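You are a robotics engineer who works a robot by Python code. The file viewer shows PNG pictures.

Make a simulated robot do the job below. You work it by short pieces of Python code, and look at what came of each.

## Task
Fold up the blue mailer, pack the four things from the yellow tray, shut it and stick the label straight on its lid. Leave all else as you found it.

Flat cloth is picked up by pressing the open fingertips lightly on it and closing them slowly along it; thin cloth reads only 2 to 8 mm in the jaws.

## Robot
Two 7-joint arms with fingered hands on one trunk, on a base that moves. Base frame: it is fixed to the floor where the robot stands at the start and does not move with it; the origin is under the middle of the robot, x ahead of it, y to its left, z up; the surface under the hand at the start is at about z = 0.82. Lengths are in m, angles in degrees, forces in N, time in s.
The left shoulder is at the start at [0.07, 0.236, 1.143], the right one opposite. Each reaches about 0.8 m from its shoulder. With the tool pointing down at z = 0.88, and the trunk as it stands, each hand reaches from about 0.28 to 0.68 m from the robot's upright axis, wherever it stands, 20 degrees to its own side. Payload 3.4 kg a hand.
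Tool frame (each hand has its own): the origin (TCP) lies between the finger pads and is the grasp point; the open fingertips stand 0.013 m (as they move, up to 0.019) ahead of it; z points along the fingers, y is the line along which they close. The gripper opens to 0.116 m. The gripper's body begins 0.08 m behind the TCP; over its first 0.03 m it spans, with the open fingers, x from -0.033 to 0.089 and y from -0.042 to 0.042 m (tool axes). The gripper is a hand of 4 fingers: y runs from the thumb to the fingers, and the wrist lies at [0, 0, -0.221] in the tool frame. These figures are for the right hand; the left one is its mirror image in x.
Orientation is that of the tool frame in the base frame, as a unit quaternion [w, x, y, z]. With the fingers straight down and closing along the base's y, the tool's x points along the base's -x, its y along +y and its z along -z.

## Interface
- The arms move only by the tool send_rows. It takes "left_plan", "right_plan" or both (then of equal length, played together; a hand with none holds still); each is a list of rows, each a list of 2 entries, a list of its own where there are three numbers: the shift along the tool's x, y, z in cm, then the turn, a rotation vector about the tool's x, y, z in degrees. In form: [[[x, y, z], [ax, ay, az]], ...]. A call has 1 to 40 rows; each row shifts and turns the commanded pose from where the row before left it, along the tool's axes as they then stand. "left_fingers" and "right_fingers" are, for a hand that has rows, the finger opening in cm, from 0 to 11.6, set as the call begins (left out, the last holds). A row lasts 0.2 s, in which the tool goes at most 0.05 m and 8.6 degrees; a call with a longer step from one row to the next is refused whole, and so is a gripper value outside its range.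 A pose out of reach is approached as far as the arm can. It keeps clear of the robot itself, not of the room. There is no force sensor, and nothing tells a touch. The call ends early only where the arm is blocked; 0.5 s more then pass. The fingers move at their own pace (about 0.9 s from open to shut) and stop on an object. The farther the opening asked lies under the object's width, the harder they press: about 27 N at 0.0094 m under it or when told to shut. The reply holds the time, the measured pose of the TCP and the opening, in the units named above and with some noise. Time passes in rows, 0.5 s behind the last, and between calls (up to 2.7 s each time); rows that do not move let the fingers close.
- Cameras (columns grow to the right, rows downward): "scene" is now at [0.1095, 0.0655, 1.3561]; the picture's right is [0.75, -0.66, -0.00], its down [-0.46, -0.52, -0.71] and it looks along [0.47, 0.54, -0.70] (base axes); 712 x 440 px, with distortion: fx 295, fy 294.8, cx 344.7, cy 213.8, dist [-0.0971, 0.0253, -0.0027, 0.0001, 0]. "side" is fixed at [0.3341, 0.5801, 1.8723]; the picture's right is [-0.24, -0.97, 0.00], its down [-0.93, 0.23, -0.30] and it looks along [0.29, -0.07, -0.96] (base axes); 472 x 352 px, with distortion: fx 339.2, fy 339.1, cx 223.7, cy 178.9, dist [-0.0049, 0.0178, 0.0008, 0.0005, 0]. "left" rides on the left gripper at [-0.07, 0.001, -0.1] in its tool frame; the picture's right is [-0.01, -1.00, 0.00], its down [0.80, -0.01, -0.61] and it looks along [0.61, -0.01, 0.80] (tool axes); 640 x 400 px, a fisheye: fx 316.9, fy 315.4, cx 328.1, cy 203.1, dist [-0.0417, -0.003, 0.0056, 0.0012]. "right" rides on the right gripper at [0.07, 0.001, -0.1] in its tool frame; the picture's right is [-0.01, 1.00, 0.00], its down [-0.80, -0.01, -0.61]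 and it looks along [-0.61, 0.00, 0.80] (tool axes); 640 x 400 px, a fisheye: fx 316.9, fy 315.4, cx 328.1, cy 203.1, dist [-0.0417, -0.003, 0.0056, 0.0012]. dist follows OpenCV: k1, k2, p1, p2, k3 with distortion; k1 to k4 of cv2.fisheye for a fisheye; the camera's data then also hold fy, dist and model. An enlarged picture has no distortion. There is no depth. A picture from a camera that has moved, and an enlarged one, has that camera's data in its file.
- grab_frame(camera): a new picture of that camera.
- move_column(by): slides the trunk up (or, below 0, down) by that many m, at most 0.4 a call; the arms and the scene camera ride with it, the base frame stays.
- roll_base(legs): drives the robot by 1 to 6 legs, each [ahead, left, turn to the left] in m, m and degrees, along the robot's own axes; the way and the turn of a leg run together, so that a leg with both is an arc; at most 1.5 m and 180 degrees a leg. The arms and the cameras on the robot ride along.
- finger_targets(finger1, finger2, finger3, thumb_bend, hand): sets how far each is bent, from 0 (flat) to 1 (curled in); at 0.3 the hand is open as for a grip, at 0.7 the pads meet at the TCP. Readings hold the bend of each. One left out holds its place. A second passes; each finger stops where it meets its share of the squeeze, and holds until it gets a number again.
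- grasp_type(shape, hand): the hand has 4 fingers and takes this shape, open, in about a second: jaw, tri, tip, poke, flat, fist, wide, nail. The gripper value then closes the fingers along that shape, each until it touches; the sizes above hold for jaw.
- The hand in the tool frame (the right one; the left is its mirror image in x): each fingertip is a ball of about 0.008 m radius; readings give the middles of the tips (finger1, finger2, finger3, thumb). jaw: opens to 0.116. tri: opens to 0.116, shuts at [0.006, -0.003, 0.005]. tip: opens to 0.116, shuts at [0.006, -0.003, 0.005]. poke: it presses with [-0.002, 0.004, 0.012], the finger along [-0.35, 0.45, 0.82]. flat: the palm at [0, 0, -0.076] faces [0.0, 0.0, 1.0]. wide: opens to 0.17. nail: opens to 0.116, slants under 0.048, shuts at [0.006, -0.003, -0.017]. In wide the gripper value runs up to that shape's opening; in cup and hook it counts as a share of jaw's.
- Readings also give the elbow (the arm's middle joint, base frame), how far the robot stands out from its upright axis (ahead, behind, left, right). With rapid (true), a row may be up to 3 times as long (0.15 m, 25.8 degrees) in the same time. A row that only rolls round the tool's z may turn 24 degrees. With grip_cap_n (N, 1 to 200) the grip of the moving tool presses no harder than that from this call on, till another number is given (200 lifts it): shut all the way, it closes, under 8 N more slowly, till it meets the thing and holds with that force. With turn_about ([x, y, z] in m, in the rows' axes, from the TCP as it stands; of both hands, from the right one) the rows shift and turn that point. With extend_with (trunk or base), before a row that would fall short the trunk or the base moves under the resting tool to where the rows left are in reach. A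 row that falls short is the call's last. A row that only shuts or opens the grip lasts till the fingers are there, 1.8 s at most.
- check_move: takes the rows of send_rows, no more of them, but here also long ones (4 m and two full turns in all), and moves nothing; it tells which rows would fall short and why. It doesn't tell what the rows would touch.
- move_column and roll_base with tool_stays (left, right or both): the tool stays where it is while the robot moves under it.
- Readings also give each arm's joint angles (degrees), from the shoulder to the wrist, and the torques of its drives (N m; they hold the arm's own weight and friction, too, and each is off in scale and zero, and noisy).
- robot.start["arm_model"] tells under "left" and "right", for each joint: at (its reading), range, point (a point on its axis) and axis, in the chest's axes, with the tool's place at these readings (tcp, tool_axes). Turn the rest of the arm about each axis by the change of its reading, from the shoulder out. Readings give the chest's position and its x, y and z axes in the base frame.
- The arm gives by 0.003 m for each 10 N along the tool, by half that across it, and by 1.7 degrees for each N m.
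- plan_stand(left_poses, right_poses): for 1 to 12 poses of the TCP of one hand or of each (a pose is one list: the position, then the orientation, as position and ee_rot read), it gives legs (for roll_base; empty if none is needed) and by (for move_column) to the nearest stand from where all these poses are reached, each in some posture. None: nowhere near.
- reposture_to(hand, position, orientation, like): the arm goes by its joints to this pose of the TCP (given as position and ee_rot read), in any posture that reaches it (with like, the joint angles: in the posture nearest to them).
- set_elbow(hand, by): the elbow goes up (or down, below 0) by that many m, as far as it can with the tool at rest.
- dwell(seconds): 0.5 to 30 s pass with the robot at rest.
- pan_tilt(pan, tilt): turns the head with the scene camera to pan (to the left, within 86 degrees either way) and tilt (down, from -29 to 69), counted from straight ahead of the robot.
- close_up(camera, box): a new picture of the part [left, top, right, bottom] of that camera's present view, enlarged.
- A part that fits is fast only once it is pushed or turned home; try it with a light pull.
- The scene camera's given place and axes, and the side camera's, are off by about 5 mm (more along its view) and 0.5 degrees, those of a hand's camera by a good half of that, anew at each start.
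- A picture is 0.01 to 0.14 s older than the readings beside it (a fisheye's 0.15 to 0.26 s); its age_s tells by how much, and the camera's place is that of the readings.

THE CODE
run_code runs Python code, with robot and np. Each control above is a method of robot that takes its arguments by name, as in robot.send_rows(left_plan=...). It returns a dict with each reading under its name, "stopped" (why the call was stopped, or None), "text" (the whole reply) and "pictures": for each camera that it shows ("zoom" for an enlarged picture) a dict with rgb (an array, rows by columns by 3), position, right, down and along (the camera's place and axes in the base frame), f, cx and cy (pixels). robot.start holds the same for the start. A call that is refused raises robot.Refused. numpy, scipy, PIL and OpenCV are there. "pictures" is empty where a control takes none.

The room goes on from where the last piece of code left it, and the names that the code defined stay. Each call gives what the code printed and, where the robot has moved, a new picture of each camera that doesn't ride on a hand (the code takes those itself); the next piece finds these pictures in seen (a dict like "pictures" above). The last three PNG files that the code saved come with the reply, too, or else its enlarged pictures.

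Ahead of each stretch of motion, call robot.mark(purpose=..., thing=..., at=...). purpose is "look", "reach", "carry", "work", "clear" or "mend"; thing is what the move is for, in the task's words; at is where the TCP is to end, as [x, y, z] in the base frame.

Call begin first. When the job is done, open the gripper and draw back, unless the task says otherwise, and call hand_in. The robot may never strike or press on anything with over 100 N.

Request:
begin()

```text
The code runs in /workdir/runs/start0.
time_s: 0.0
left_position: [0.1836, 0.5728, 1.0389]
left_ee_rot: [-0.001, 0.001, 1.0, 0.0]
left_opening: 0.1159
left_shape: jaw
left_bend: [0.3, 0.3, 0.3, 0.3]
left_fingertips: [[-0.0195, 0.0665, 0.0057], [0.0188, 0.0664, 0.0049], [0.0185, -0.0658, 0.0045], [-0.0191, -0.0662, 0.0054]]
left_joint angles: [106.3, 8.8, 75.0, 111.5, -109.4, -95.1, -33.4]
left_joint torques: [7.8, -2.83, -5.41, -1.39, -0.08, 0.0, -0.06]
left_elbow: [0.3238, 0.3054, 1.2273]
right_position: [0.4612, 0.0472, 1.0394]
right_ee_rot: [-0.001, 0.0, 1.0, -0.001]
right_opening: 0.116
right_shape: jaw
right_bend: [0.3, 0.3, 0.3, 0.3]
right_fingertips: [[0.0189, 0.0666, 0.005], [-0.0193, 0.0658, 0.0051], [-0.0189, -0.0658, 0.0047], [0.0189, -0.0658, 0.0051]]
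right_joint angles: [86.2, -0.4, -62.5, 74.8, 78.1, -115.3, -18.5]
right_joint torques: [12.05, -1.3, 4.93, 0.47, 0.24, -0.01, -0.02]
right_elbow: [0.3432, -0.2085, 1.1395]
trunk travel left (down, up): [-0.65, 0.29]
robot x, y, heading: [0.003, 0.0031, 0.1]
stands out: [0.506, 0.263, 0.65, 0.297]
chest position: [0.0022, 0.0018, 1.1424]
chest axes: [[1.0, 0.0, -0.0027], [0.0, 1.0, -0.0016], [0.0027, 0.0016, 1.0]]
head pan, tilt: [48.6, 44.2]
at 0 s; pictures: scene, side
```

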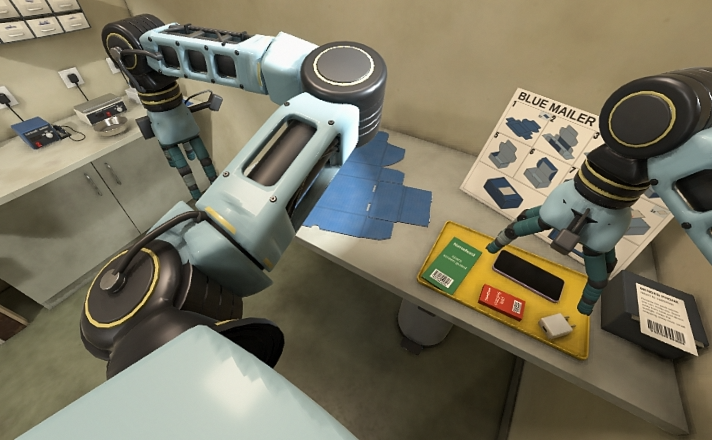

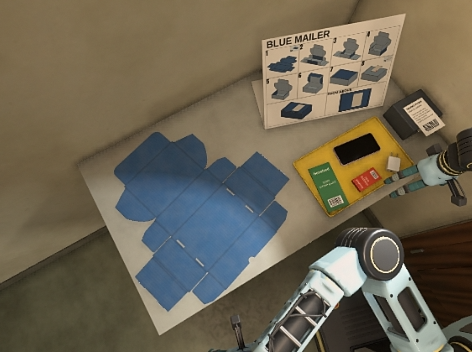

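```python
from PIL import Image
import cv2, json
print(robot.start.keys())
print({k:v for k,v in robot.start.items() if k not in('pictures','text')})
for c,p in robot.start['pictures'].items():
    print(c,{k:v for k,v in p.items() if k!='rgb'})
r=robot.close_up(camera='side',box=[255,5,415,135])
Image.fromarray(r['pictures']['zoom']['rgb']).save('a.png')
print(r['pictures']['zoom']['rgb'].shape)
r=robot.close_up(camera='side',box=[100,115,310,325])
Image.fromarray(r['pictures']['zoom']['rgb']).save('b.png')
r=robot.close_up(camera='side',box=[285,80,455,230])
Image.fromarray(r['pictures']['zoom']['rgb']).save('c.png')
```

```text
dict_keys(['stopped', 'text', 'time_s', 'left_position', 'left_ee_rot', 'left_opening', 'left_shape', 'left_bend', 'left_fingertips', 'left_joint angles', 'left_joint torques', 'left_elbow', 'right_position', 'right_ee_rot', 'right_opening', 'right_shape', 'right_bend', 'right_fingertips', 'right_joint angles', 'right_joint torques', 'right_elbow', 'trunk travel left (down, up)', 'robot x, y, heading', 'stands out', 'chest position', 'chest axes', 'head pan, tilt', 'pictures', 'arm_model'])
{'stopped': None, 'time_s': 0.0, 'left_position': [0.1836, 0.5728, 1.0389], 'left_ee_rot': [-0.001, 0.001, 1.0, 0.0], 'left_opening': 0.1159, 'left_shape': 'jaw', 'left_bend': [0.3, 0.3, 0.3, 0.3], 'left_fingertips': [[-0.0195, 0.0665, 0.0057], [0.0188, 0.0664, 0.0049], [0.0185, -0.0658, 0.0045], [-0.0191, -0.0662, 0.0054]], 'left_joint angles': [106.3, 8.8, 75.0, 111.5, -109.4, -95.1, -33.4], 'left_joint torques': [7.8, -2.83, -5.41, -1.39, -0.08, 0.0, -0.06], 'left_elbow': [0.3238, 0.3054, 1.2273], 'right_position': [0.4612, 0.0472, 1.0394], 'right_ee_rot': [-0.001, 0.0, 1.0, -0.001], 'right_opening': 0.116, 'right_shape': 'jaw', 'right_bend': [0.3, 0.3,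 0.3, 0.3], 'right_fingertips': [[0.0189, 0.0666, 0.005], [-0.0193, 0.0658, 0.0051], [-0.0189, -0.0658, 0.0047], [0.0189, -0.0658, 0.0051]], 'right_joint angles': [86.2, -0.4, -62.5, 74.8, 78.1, -115.3, -18.5], 'right_joint torques': [12.05, -1.3, 4.93, 0.47, 0.24, -0.01, -0.02], 'right_elbow': [0.3432, -0.2085, 1.1395], 'trunk travel left (down, up)': [-0.65, 0.29], 'robot x, y, heading': [0.003, 0.0031, 0.1], 'stands out': [0.506, 0.263, 0.65, 0.297], 'chest position': [0.0022, 0.0018, 1.1424], 'chest axes': [[1.0, 0.0, -0.0027], [0.0, 1.0, -0.0016], [0.0027, 0.0016, 1.0]], 'head pan, tilt': [48.6, 44.2], 'arm_model': {'left': {'at': [106.3, 8.85, 75.04, 111.47, -109.43, -95.14, -33.43], 'range': [[-66.0, 170.0], [-23.0, 147.0], [-147.0, 147.0], [2.0, 144.0], [-164.0, 164.0], [-115.0, 115.0], [-172.0, 172.0]], 'point': [[0.0669, 0.1674, 0.0005], [0.0669, 0.2343, 0.0006], [0.1447, 0.2469, 0.0236], [0.3199, 0.3036, 0.0832], [0.2898, 0.3985, 0.1016], [0.1768, 0.5702, 0.1202], [0.177, 0.5704, 0.0652]], 'axis': [[0.0, -1.0, -0.0016], [-0.2833, -0.0015, 0.959], [-0.9476, -0.1534, -0.2802], [-0.2356, -0.2566, 0.9374], [0.5475, -0.8319, -0.0901], [0.8356, 0.5493, 0.0055], [-0.0043, -0.0035, 1.0]], 'slides': [False, False, False, False, False, False, False], 'tcp': [0.1777, 0.571, -0.1012], 'tool_axes': [[-1.0, 0.0019, -0.0043], [0.0019, 1.0, 0.0035], [0.0043, 0.0035, -1.0]]}, 'right': {'at': [86.18, -0.37, -62.47, 74.85, 78.07, -115.31, -18.48], 'range': [[-66.0, 170.0], [-23.0, 147.0], [-147.0, 147.0], [2.0, 144.0], [-164.0, 164.0], [-115.0, 115.0], [-172.0, 172.0]], 'point': [[0.0669, -0.171, 0.0], [0.0669, -0.2379, -0.0001], [0.1488, -0.2373, -0.0053], [0.3406, -0.2107, -0.0043], [0.3956, -0.1339, 0.0322], [0.4542, 0.0429, 0.121], [0.4544, 0.043, 0.066]], 'axis': [[0.0, -1.0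, -0.0016], [-0.0639, 0.0015, -0.998], [0.9979, 0.0065, -0.0639], [0.0596, -0.4635, 0.8841], [0.2839, 0.8569, 0.4302], [0.9487, -0.3163, 0.004], [0.0047, 0.0015, -1.0]], 'slides': [False, False, False, False, False, False, False], 'tcp': [0.4552, 0.0433, -0.1004], 'tool_axes': [[-1.0, -0.0007, -0.0047], [-0.0007, 1.0, 0.0015], [0.0047, 0.0015, -1.0]]}}}
scene {'position': array([0.1095, 0.0655, 1.3561]), 'right': array([ 0.7501, -0.6614, -0.001 ]), 'down': array([-0.463 , -0.5241, -0.7148]), 'along': array([ 0.4722,  0.5366, -0.6993]), 'f': 295.0, 'cx': 344.7, 'cy': 213.8, 'fy': 294.8, 'dist': array([-0.0971,  0.0253, -0.0027,  0.0001,  0.    ]), 'model': 'radial', 'age_s': 0.038}
right {'position': array([0.3913, 0.0485, 1.1394]), 'right': array([ 8.2e-03,  1.0e+00, -7.0e-04]), 'down': array([ 0.7954, -0.006 ,  0.6061]), 'along': array([ 0.6061, -0.0054, -0.7954]), 'f': 316.9, 'cx': 328.1, 'cy': 203.1, 'fy': 315.4, 'dist': array([-0.0417, -0.003 ,  0.0056,  0.0012]), 'model': 'fisheye', 'age_s': 0.229}
left {'position': array([0.253 , 0.5746, 1.1385]), 'right': array([ 0.0079, -1.    , -0.0015]), 'down': array([-0.7934, -0.0072,  0.6086]), 'along': array([-0.6086, -0.0036, -0.7936]), 'f': 316.9, 'cx': 328.1, 'cy': 203.1, 'fy': 315.4, 'dist': array([-0.0417, -0.003 ,  0.0056,  0.0012]), 'model': 'fisheye', 'age_s': 0.199}
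side {'position': array([0.3341, 0.5801, 1.8723]), 'right': array([-0.2412, -0.9705,  0.    ]), 'down': array([-0.9269,  0.2304, -0.2963]), 'along': array([ 0.2875, -0.0715, -0.9551]), 'f': 339.2, 'cx': 223.7, 'cy': 178.9, 'fy': 339.1, 'dist': array([-0.0049,  0.0178,  0.0008,  0.0005,  0.    ]), 'model': 'radial', 'age_s': 0.078}
(351, 472, 3)
at 0 s; pictures: a.png, b.png, c.png
```

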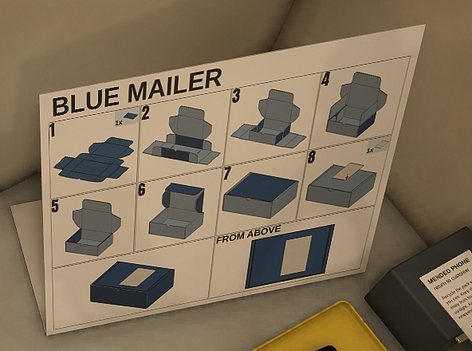

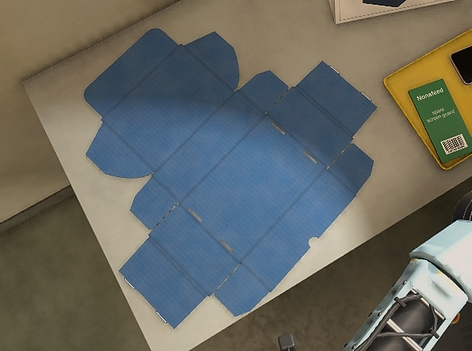

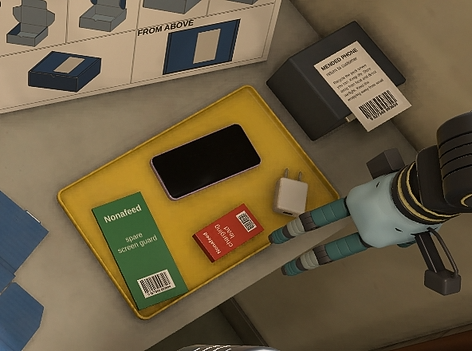

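```python
def zoom(cam,box,name=None,up=2):
    r=robot.close_up(camera=cam,box=list(box)); p=r['pictures']['zoom']
    im=Image.fromarray(p['rgb'])
    if up!=1: im=im.resize((im.width*up,im.height*up),Image.LANCZOS)
    if name: im.save(name)
    return p
p=zoom('side',[262,38,342,98],'a.png')
print({k:v for k,v in p.items() if k!='rgb'})
p=zoom('side',[325,22,405,82],'b.png')
p=zoom('side',[270,72,390,132],'c.png')
```

```text
{'position': array([0.3341, 0.5801, 1.8723]), 'right': array([-0.2412, -0.9705,  0.    ]), 'down': array([-0.9269,  0.2304, -0.2963]), 'along': array([ 0.2875, -0.0715, -0.9551]), 'f': 1977.9, 'cx': -220.6, 'cy': 822.9, 'age_s': 0.078}
at 0 s; pictures: a.png, b.png, c.png
```

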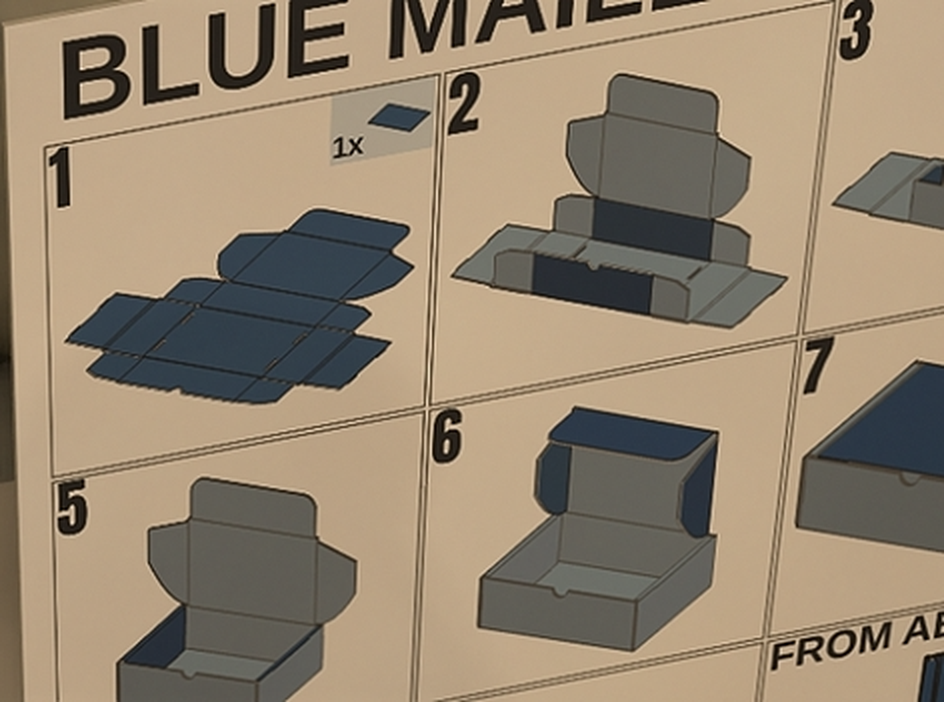

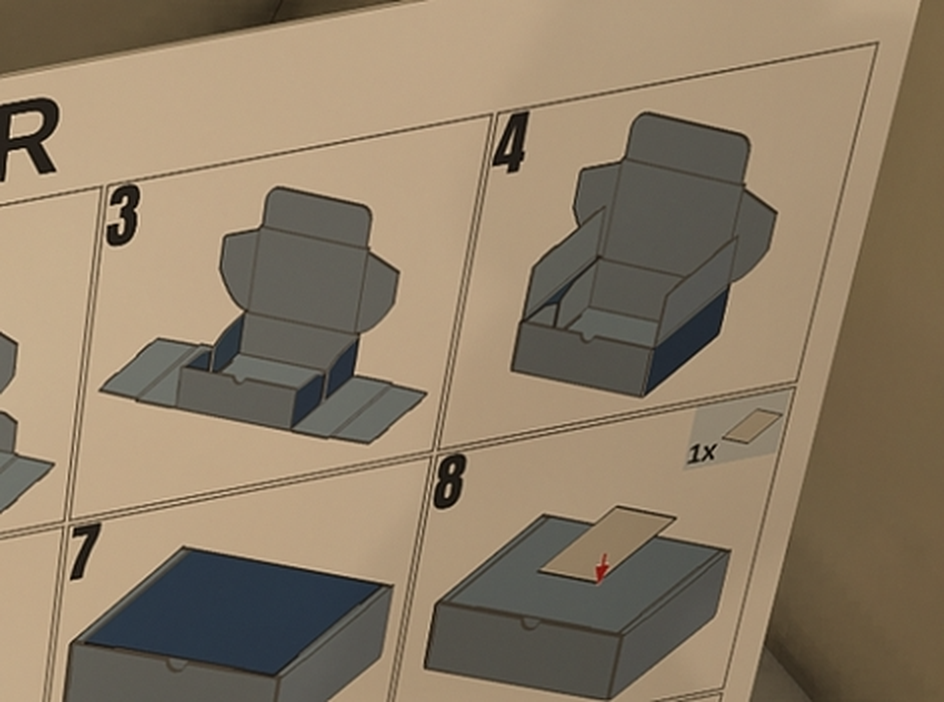

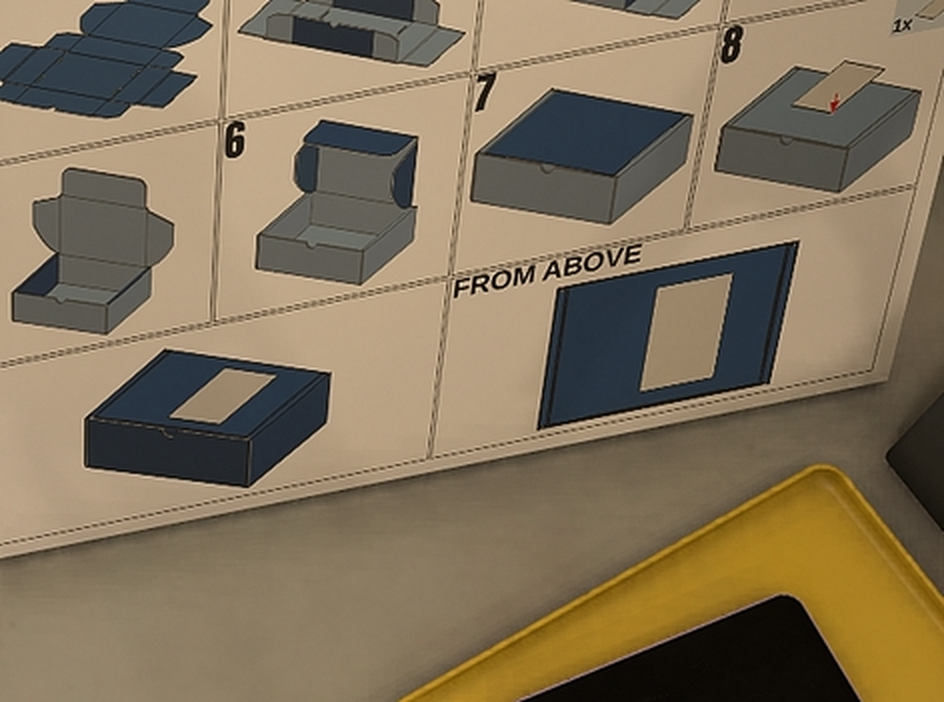

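```python
p=zoom('scene',[480,95,610,215],'a.png')
p=zoom('scene',[590,255,712,375],'b.png')
p=zoom('scene',[410,210,610,370],'c.png')
```

```text
at 0 s; pictures: a.png, b.png, c.png
```

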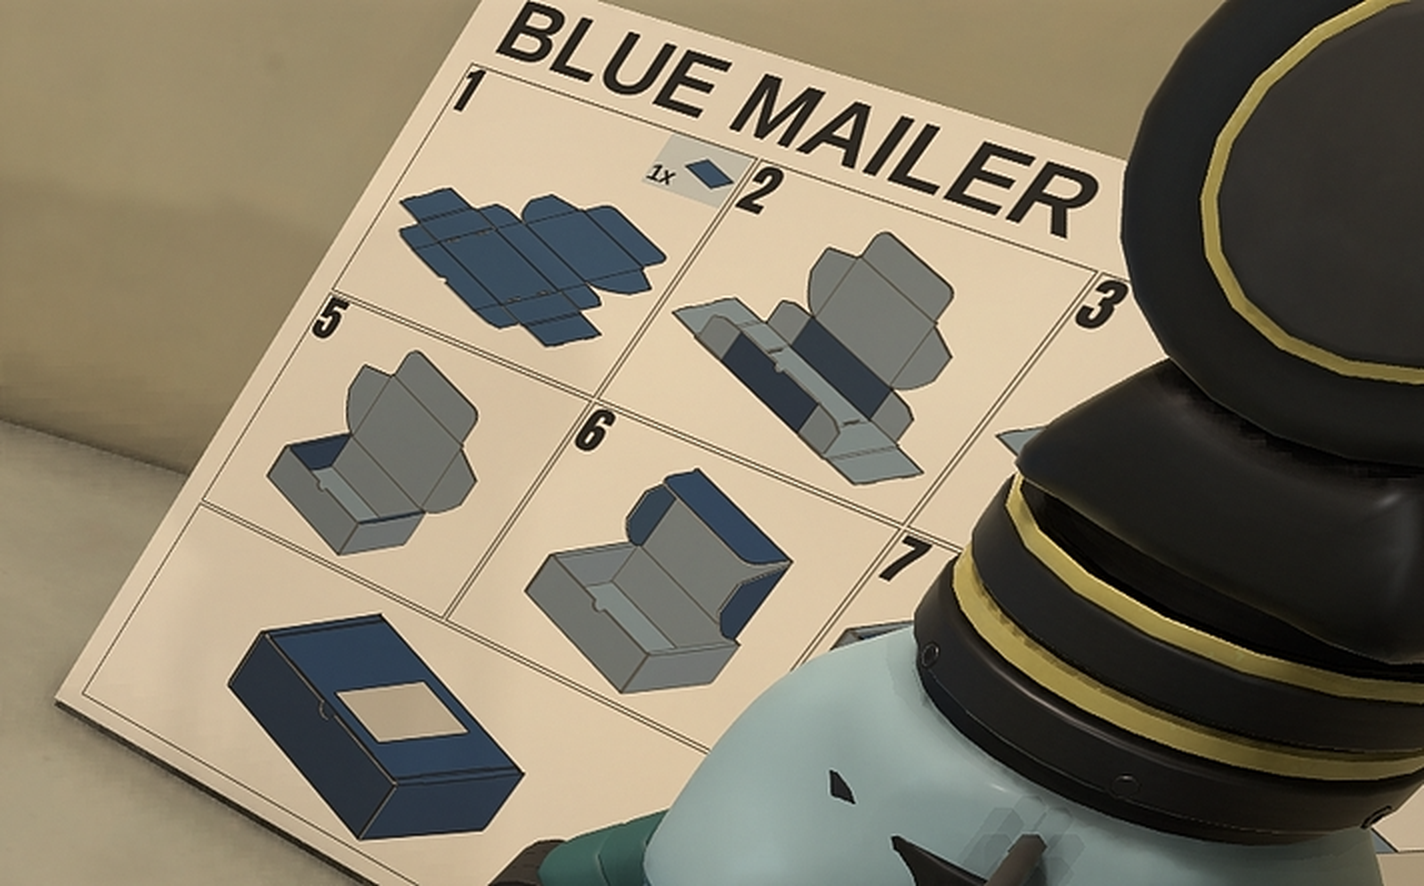

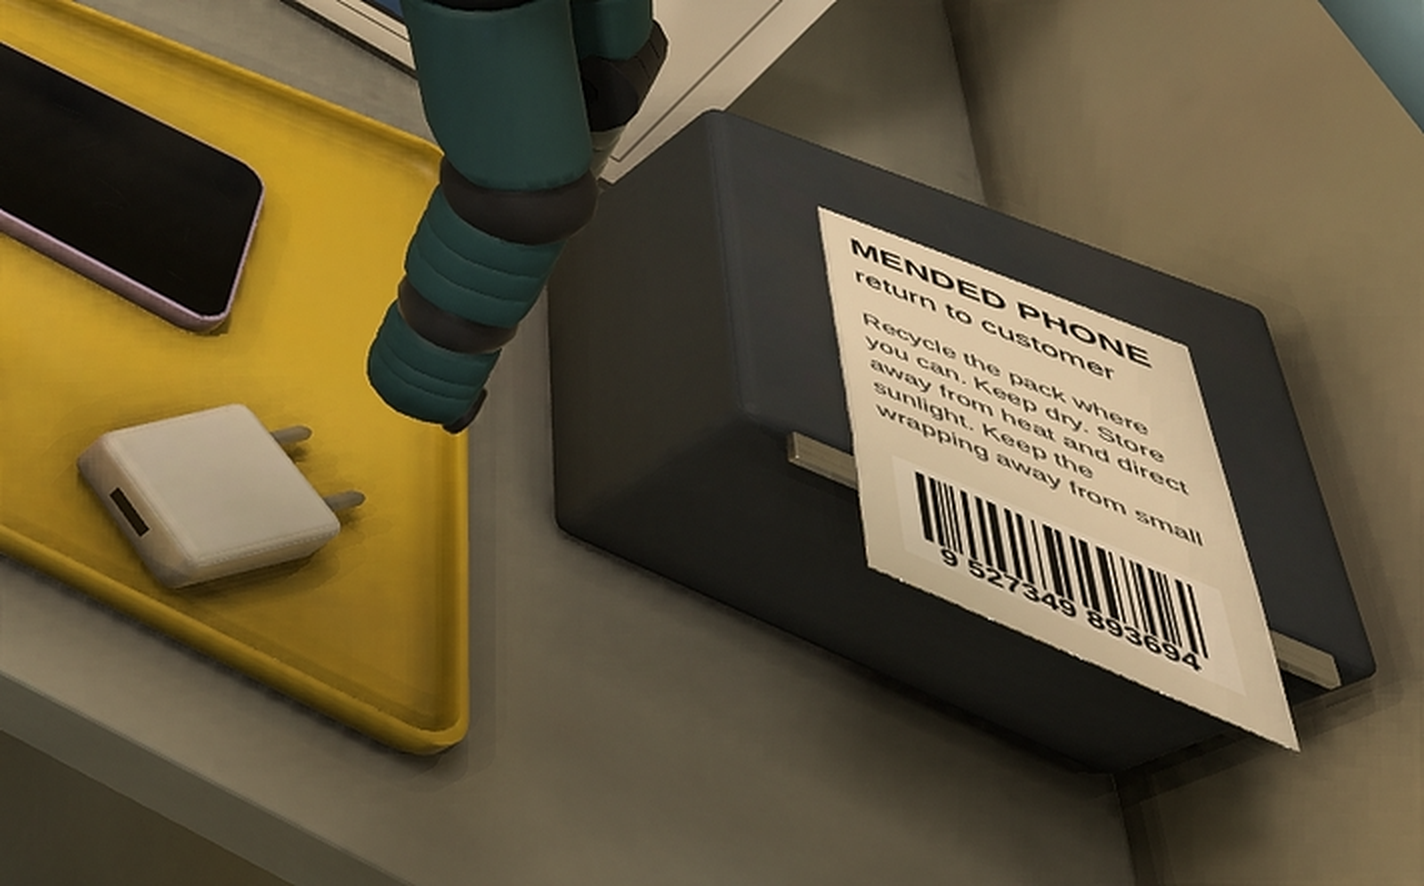

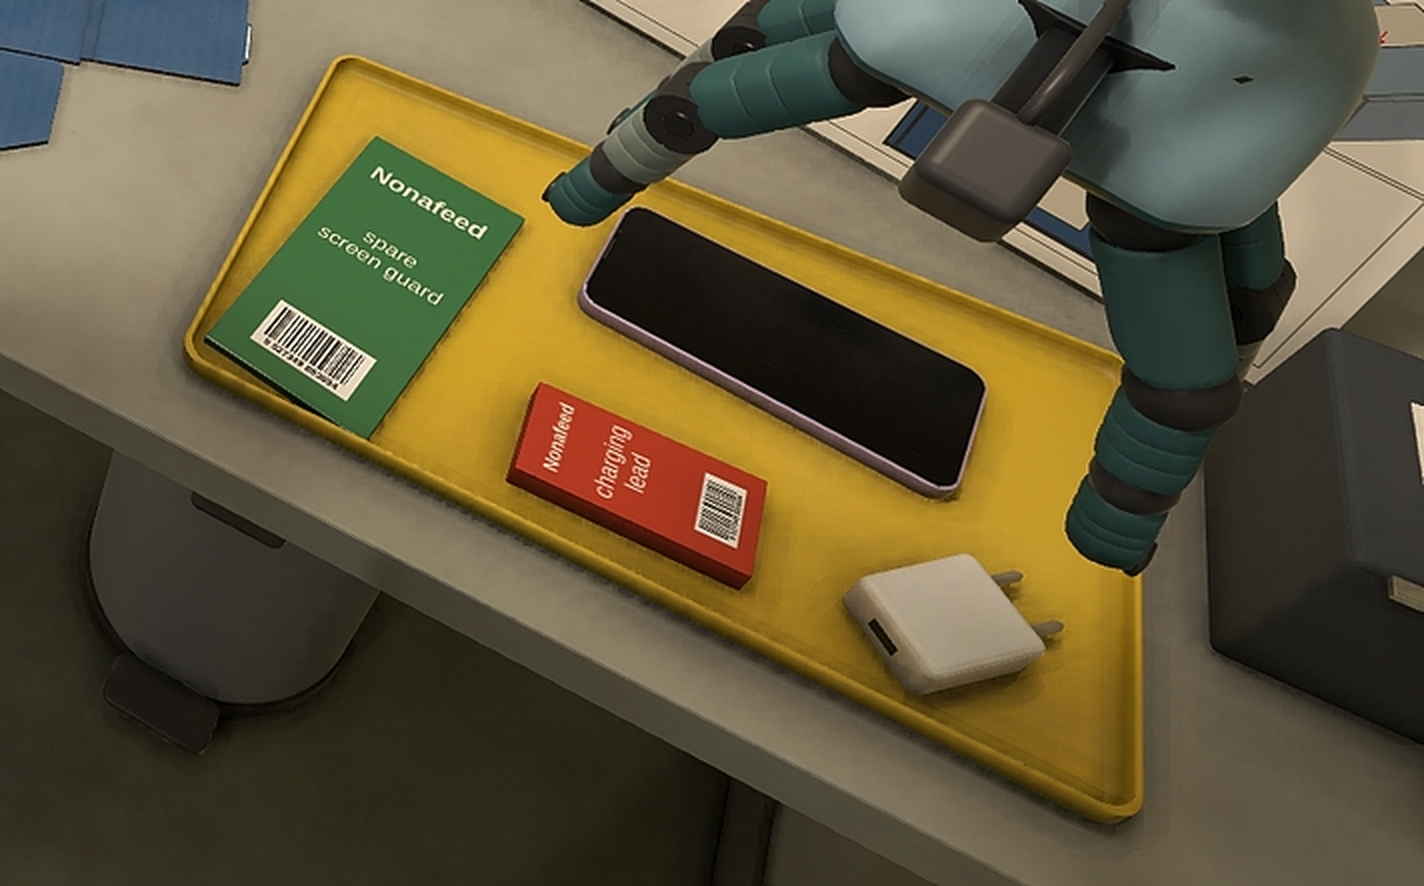

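```python
from PIL import ImageDraw
from scipy.spatial.transform import Rotation as Rot
def proj(p,X):
    X=np.asarray(X,float); sh=X.shape[:-1]; X=X.reshape(-1,3)
    d=X-np.array(p['position'])
    x=d@np.array(p['right']); y=d@np.array(p['down']); z=d@np.array(p['along'])
    fy=p.get('fy',p['f']); m=p.get('model')
    if m=='fisheye':
        r=np.hypot(x,y); th=np.arctan2(r,z); k=p['dist']
        td=th*(1+k[0]*th**2+k[1]*th**4+k[2]*th**6+k[3]*th**8)
        a=x/np.maximum(r,1e-9)*td; b=y/np.maximum(r,1e-9)*td
    else:
        z=np.where(z<1e-3,1e-3,z)
        a=x/z;b=y/z
        if m=='radial':
            k1,k2,p1,p2,k3=p['dist']; r2=a*a+b*b; s=1+k1*r2+k2*r2**2+k3*r2**3
            a,b=a*s+2*p1*a*b+p2*(r2+2*a*a), b*s+p1*(r2+2*b*b)+2*p2*a*b
    return np.stack([p['f']*a+p['cx'],fy*b+p['cy']],-1).reshape(sh+(2,))
def ray(p,uv):
    uv=np.array(uv,float).reshape(1,1,2); fy=p.get('fy',p['f'])
    K=np.array([[p['f'],0,p['cx']],[0,fy,p['cy']],[0,0,1]]); m=p.get('model')
    if m=='fisheye': a,b=cv2.fisheye.undistortPoints(uv,K,np.array(p['dist'],float))[0,0]
    elif m=='radial': a,b=cv2.undistortPointsIter(uv,K,np.array(p['dist'],float),None,None,(3,50,1e-9))[0,0]
    else: a,b=(uv[0,0,0]-p['cx'])/p['f'],(uv[0,0,1]-p['cy'])/fy
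    d=a*np.array(p['right'])+b*np.array(p['down'])+np.array(p['along'])
    return np.array(p['position'],float),d/np.linalg.norm(d)
def onz(p,uv,z):
    o,d=ray(p,uv); return o+d*(z-o[2])/d[2]
def tri(*obs):
    A=np.zeros((3,3));b=np.zeros(3);rs=[]
    for p,uv in obs:
        o,d=ray(p,uv);M=np.eye(3)-np.outer(d,d);A+=M;b+=M@o;rs.append((o,M))
    X=np.linalg.solve(A,b); return X,[float(np.linalg.norm(M@(X-o))) for o,M in rs]
np.set_printoptions(precision=4,suppress=True)
def tiles(cam,box,step=78):
    ps=[]
    l,t,r,b=box
    W,H={'side':(472,352),'scene':(712,440)}.get(cam,(640,400))
    w=step; h=int(step*H/W)
    for y in range(t,b,h-6):
        for x in range(l,r,w-6):
            x0=min(x,W-w); y0=min(y,H-h)
            ps.append(robot.close_up(camera=cam,box=[x0,y0,x0+w,y0+h])['pictures']['zoom'])
    return ps
def ortho(ps,o,ex,ey,W,H,res):
    # o: top-left, ex: image right, ey: image down
    u,v=np.meshgrid(np.arange(W),np.arange(H))
    X=np.array(o)+u[...,None]*res*np.array(ex)+v[...,None]*res*np.array(ey)
    out=np.zeros((H,W,3),np.uint8); best=np.full((H,W),-1.0)
    for p in ps:
        q=proj(p,X).astype(np.float32); h,w=p['rgb'].shape[:2]
        m=np.minimum(np.minimum(q[...,0],w-1-q[...,0]),np.minimum(q[...,1],h-1-q[...,1]))
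        im=cv2.remap(p['rgb'],q[...,0],q[...,1],cv2.INTER_CUBIC)
        s=(m>best)&(m>0); out[s]=im[s]; best[s]=m[s]
    return out
side0=tiles('side',[70,90,460,340],100)
print(len(side0))
im=ortho(side0,[0.95,0.95,0.82],[0,-1,0],[-1,0,0],1300,750,0.001)
Image.fromarray(im).save('a.png')
sc0=tiles('scene',[280,120,712,380],150)
im=ortho(sc0,[0.95,0.95,0.82],[0,-1,0],[-1,0,0],1300,750,0.001)
Image.fromarray(im).save('b.png')
```

```text
20
at 0 s; pictures: a.png, b.png
```

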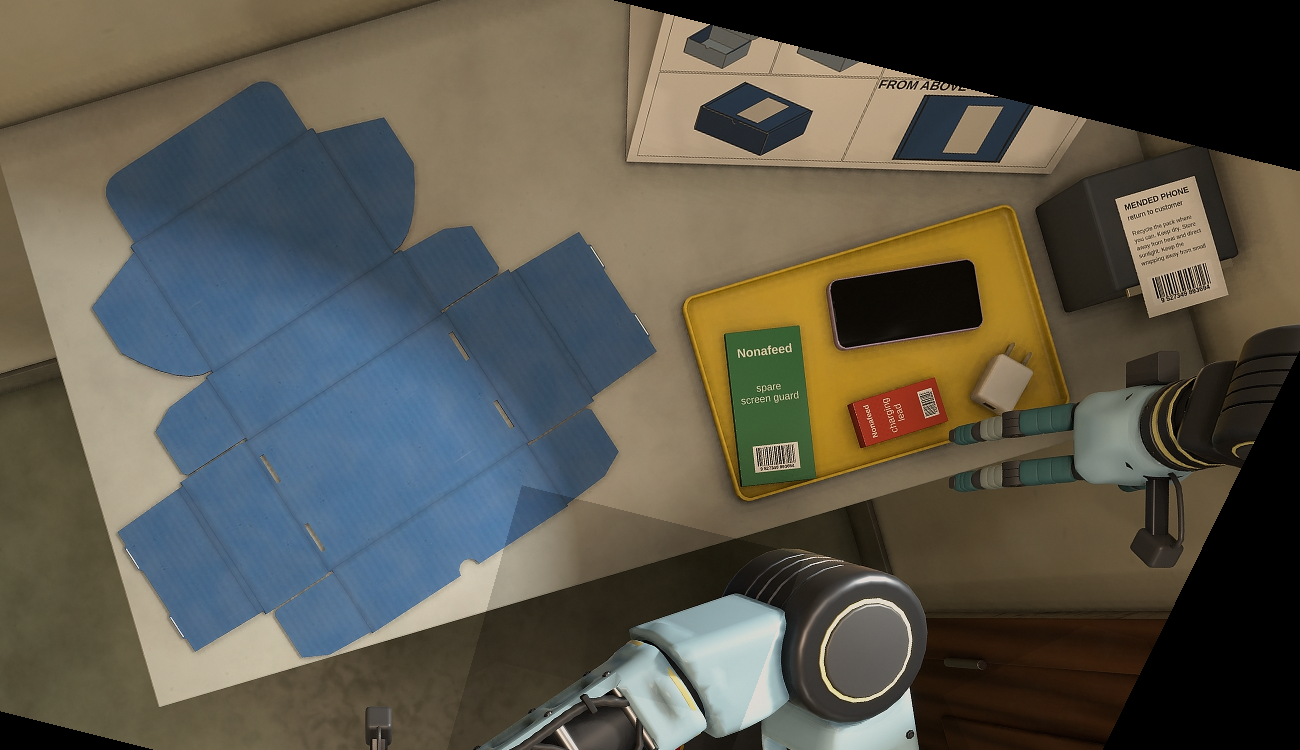

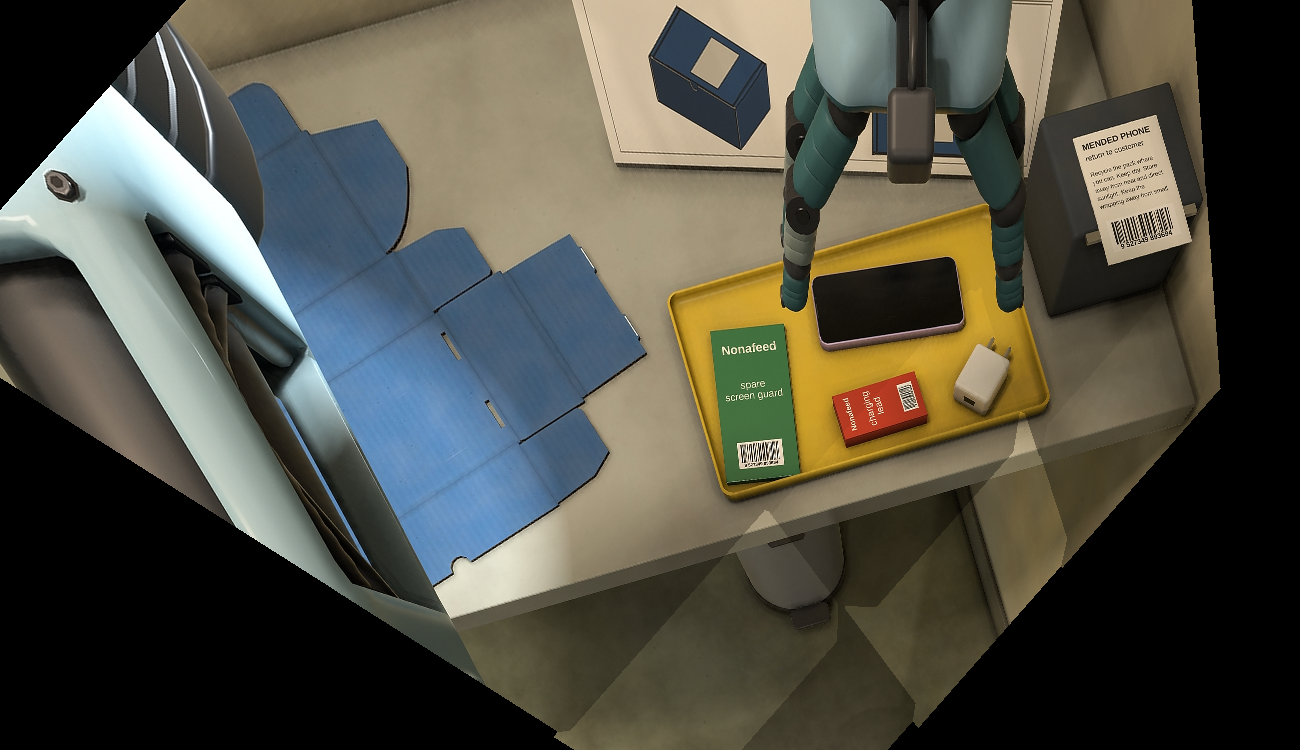

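```python
side1=tiles('side',[105,125,300,315],78)
ang=np.radians(32.3)
F=np.array([np.cos(ang),np.sin(ang),0]); Rr=np.array([np.sin(ang),-np.cos(ang),0])
C=np.array([0.95-0.442,0.95-0.387,0.82])
res=0.0005
im=ortho(side1,C-Rr*0.3+F*0.4,Rr,-F,1200,1150,res)
im=np.clip(im.astype(float)*1.3,0,255).astype(np.uint8)
Image.fromarray(im).save('a.png')
L0=robot.grab_frame(camera='left')['pictures']['left'];R0=robot.grab_frame(camera='right')['pictures']['right']
Image.fromarray(np.vstack([L0['rgb'],R0['rgb']])).resize((960,1200),Image.LANCZOS).save('b.png')
```

```text
at 0 s; pictures: a.png, b.png
```

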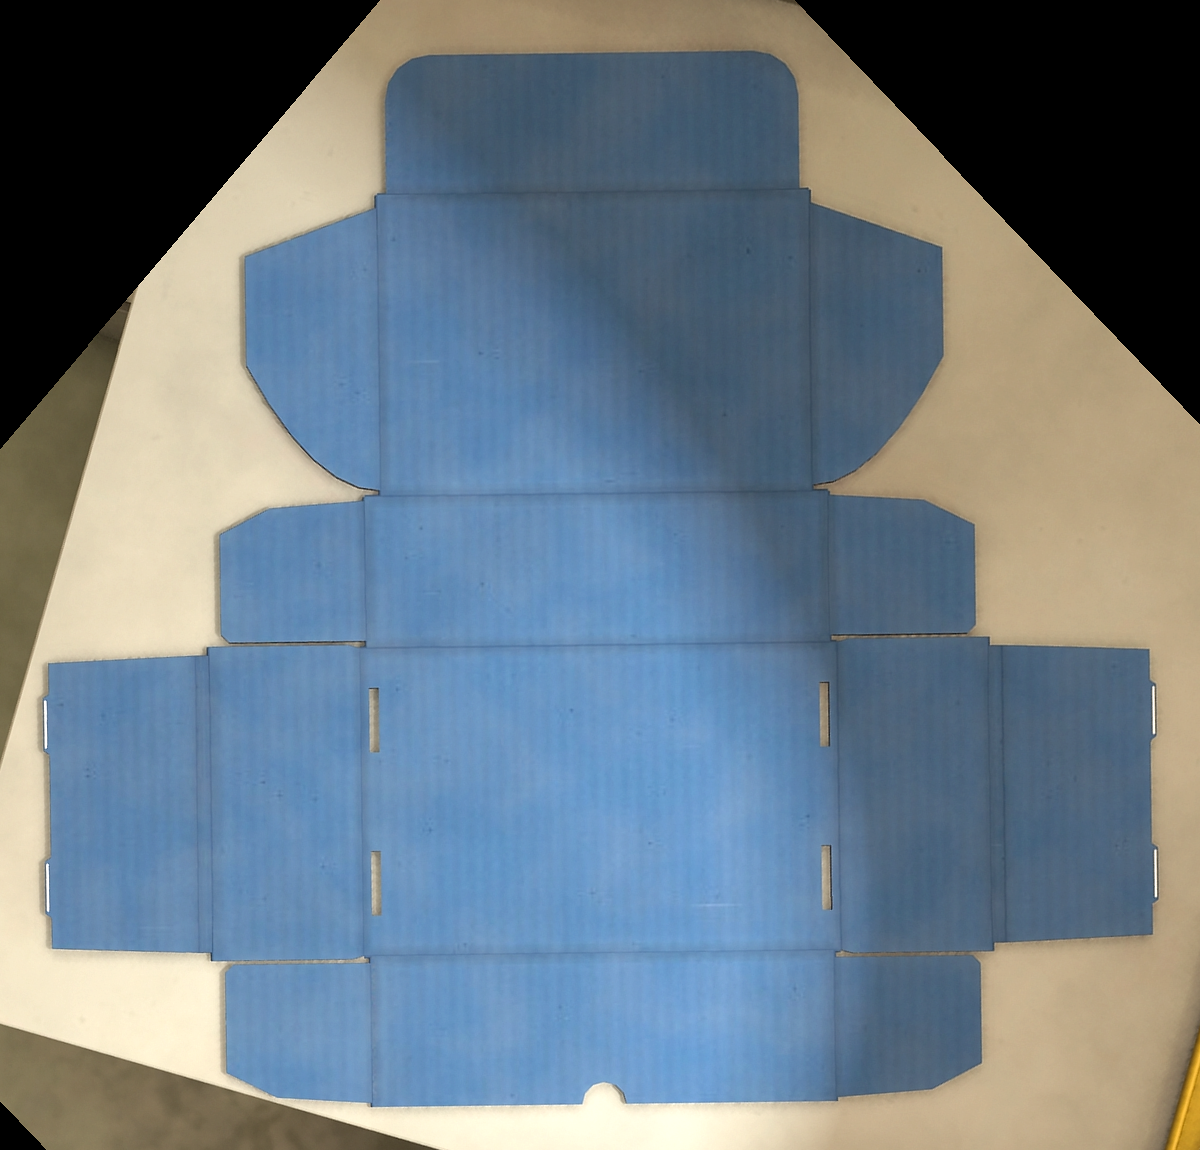

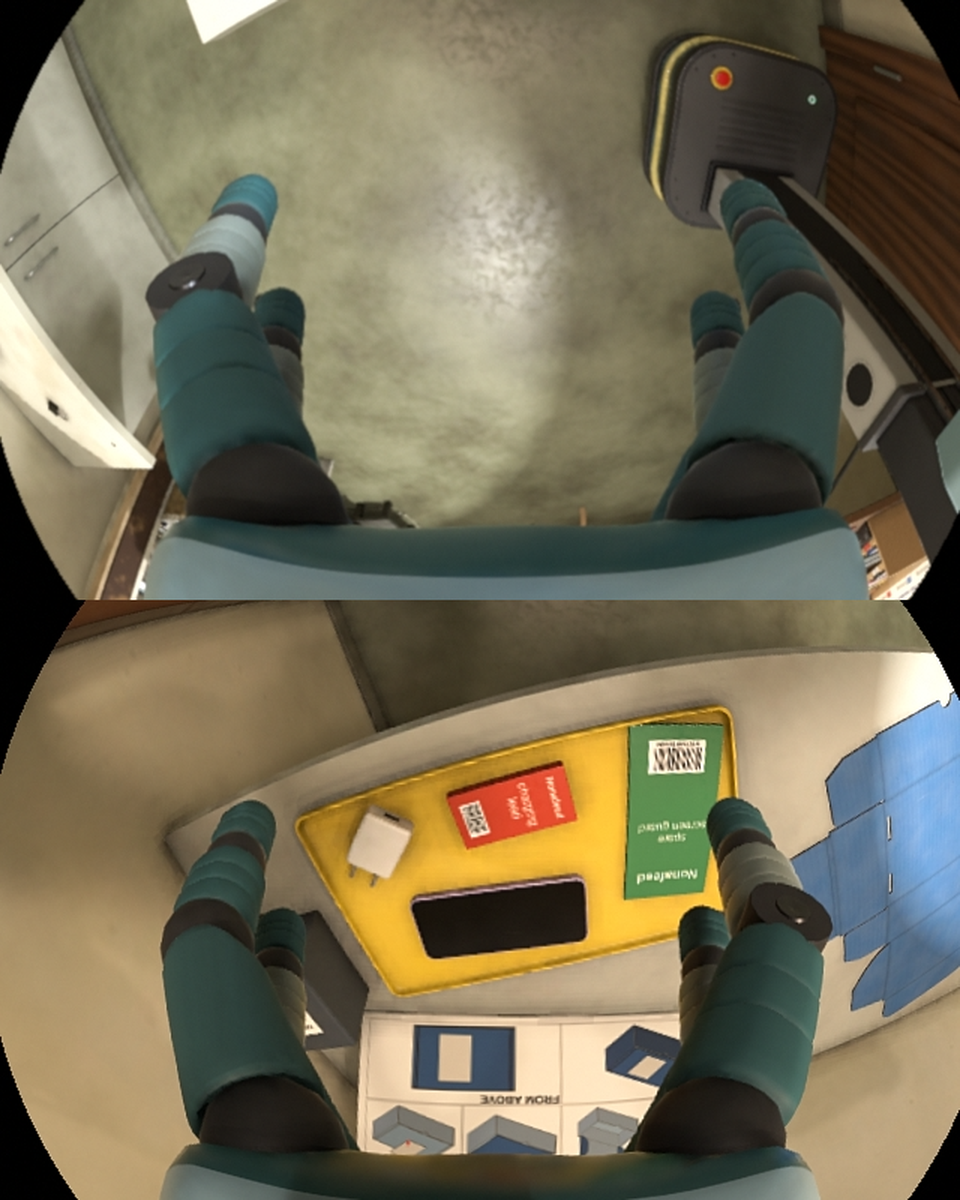

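```python
p=zoom('scene',[335,160,445,245],'a.png')
p=zoom('right',[500,40,640,290],'b.png')
p=zoom('side',[360,135,460,215],'c.png')
```

```text
at 0 s; pictures: a.png, b.png, c.png
```

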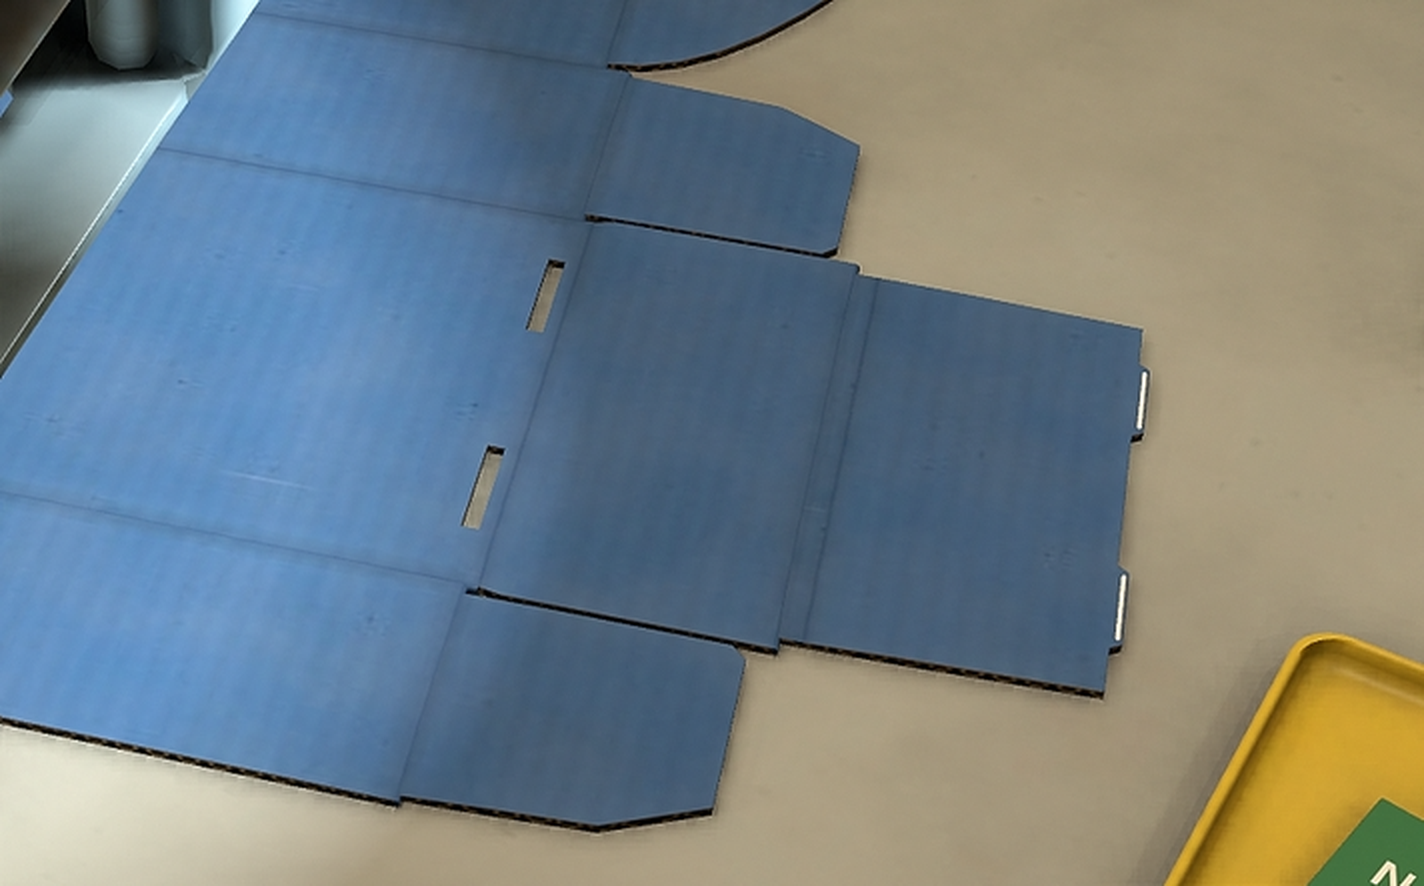

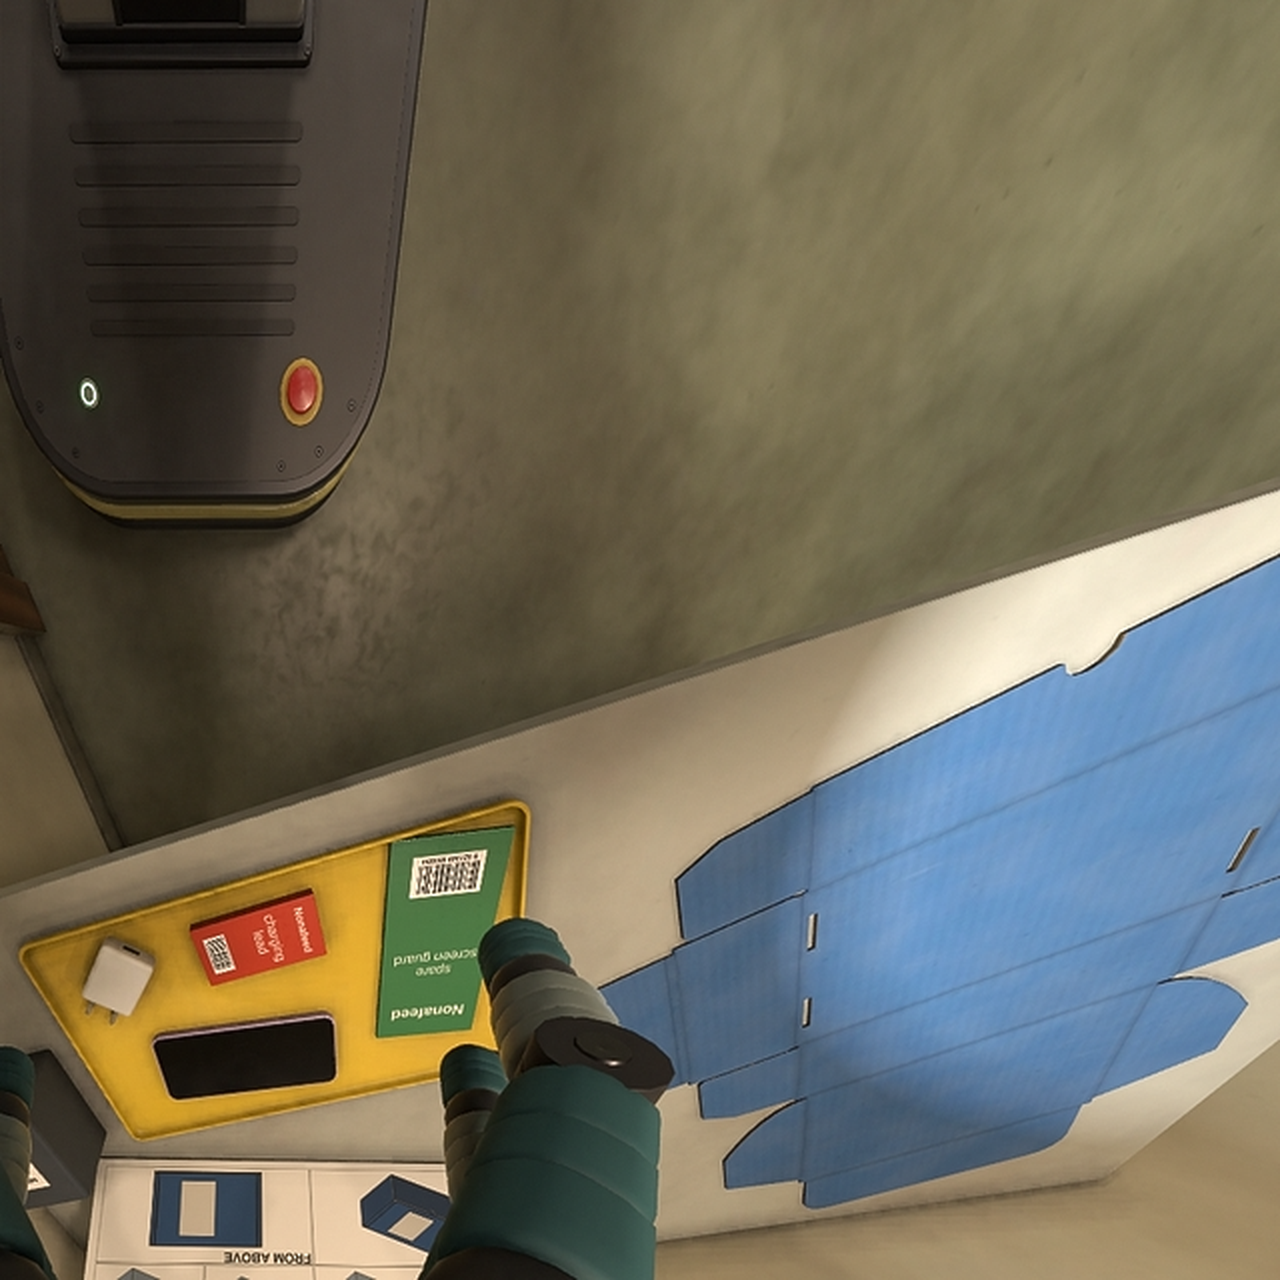

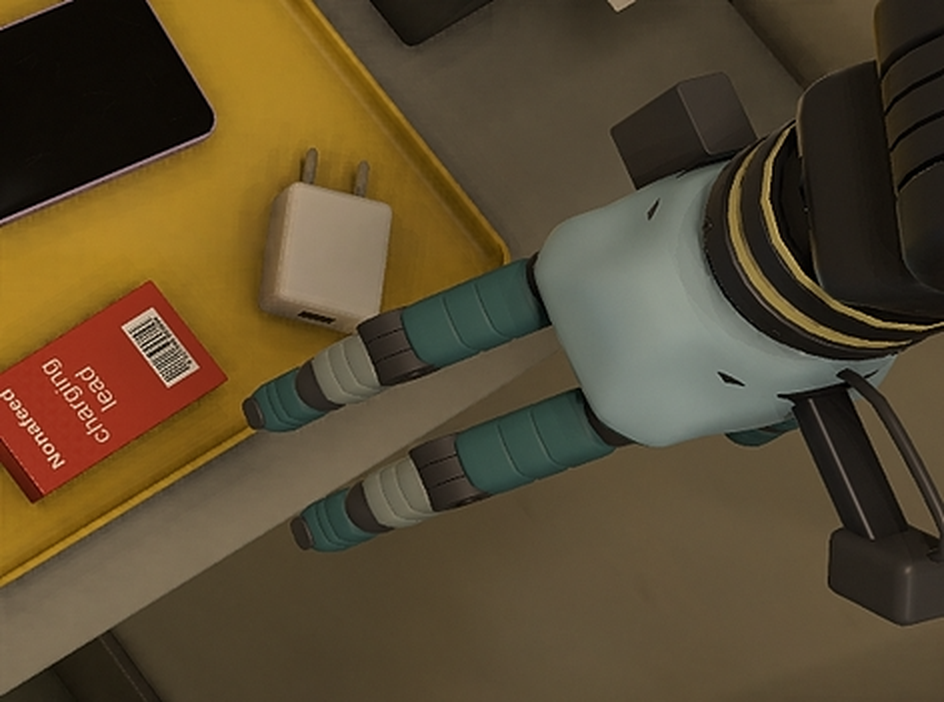

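```python
p=zoom('scene',[90,10,260,210],'a.png')
p=zoom('left',[90,90,230,240],'b.png',1)
p=zoom('scene',[470,205,550,265],'c.png')
```

```text
at 0 s; pictures: a.png, b.png, c.png
```

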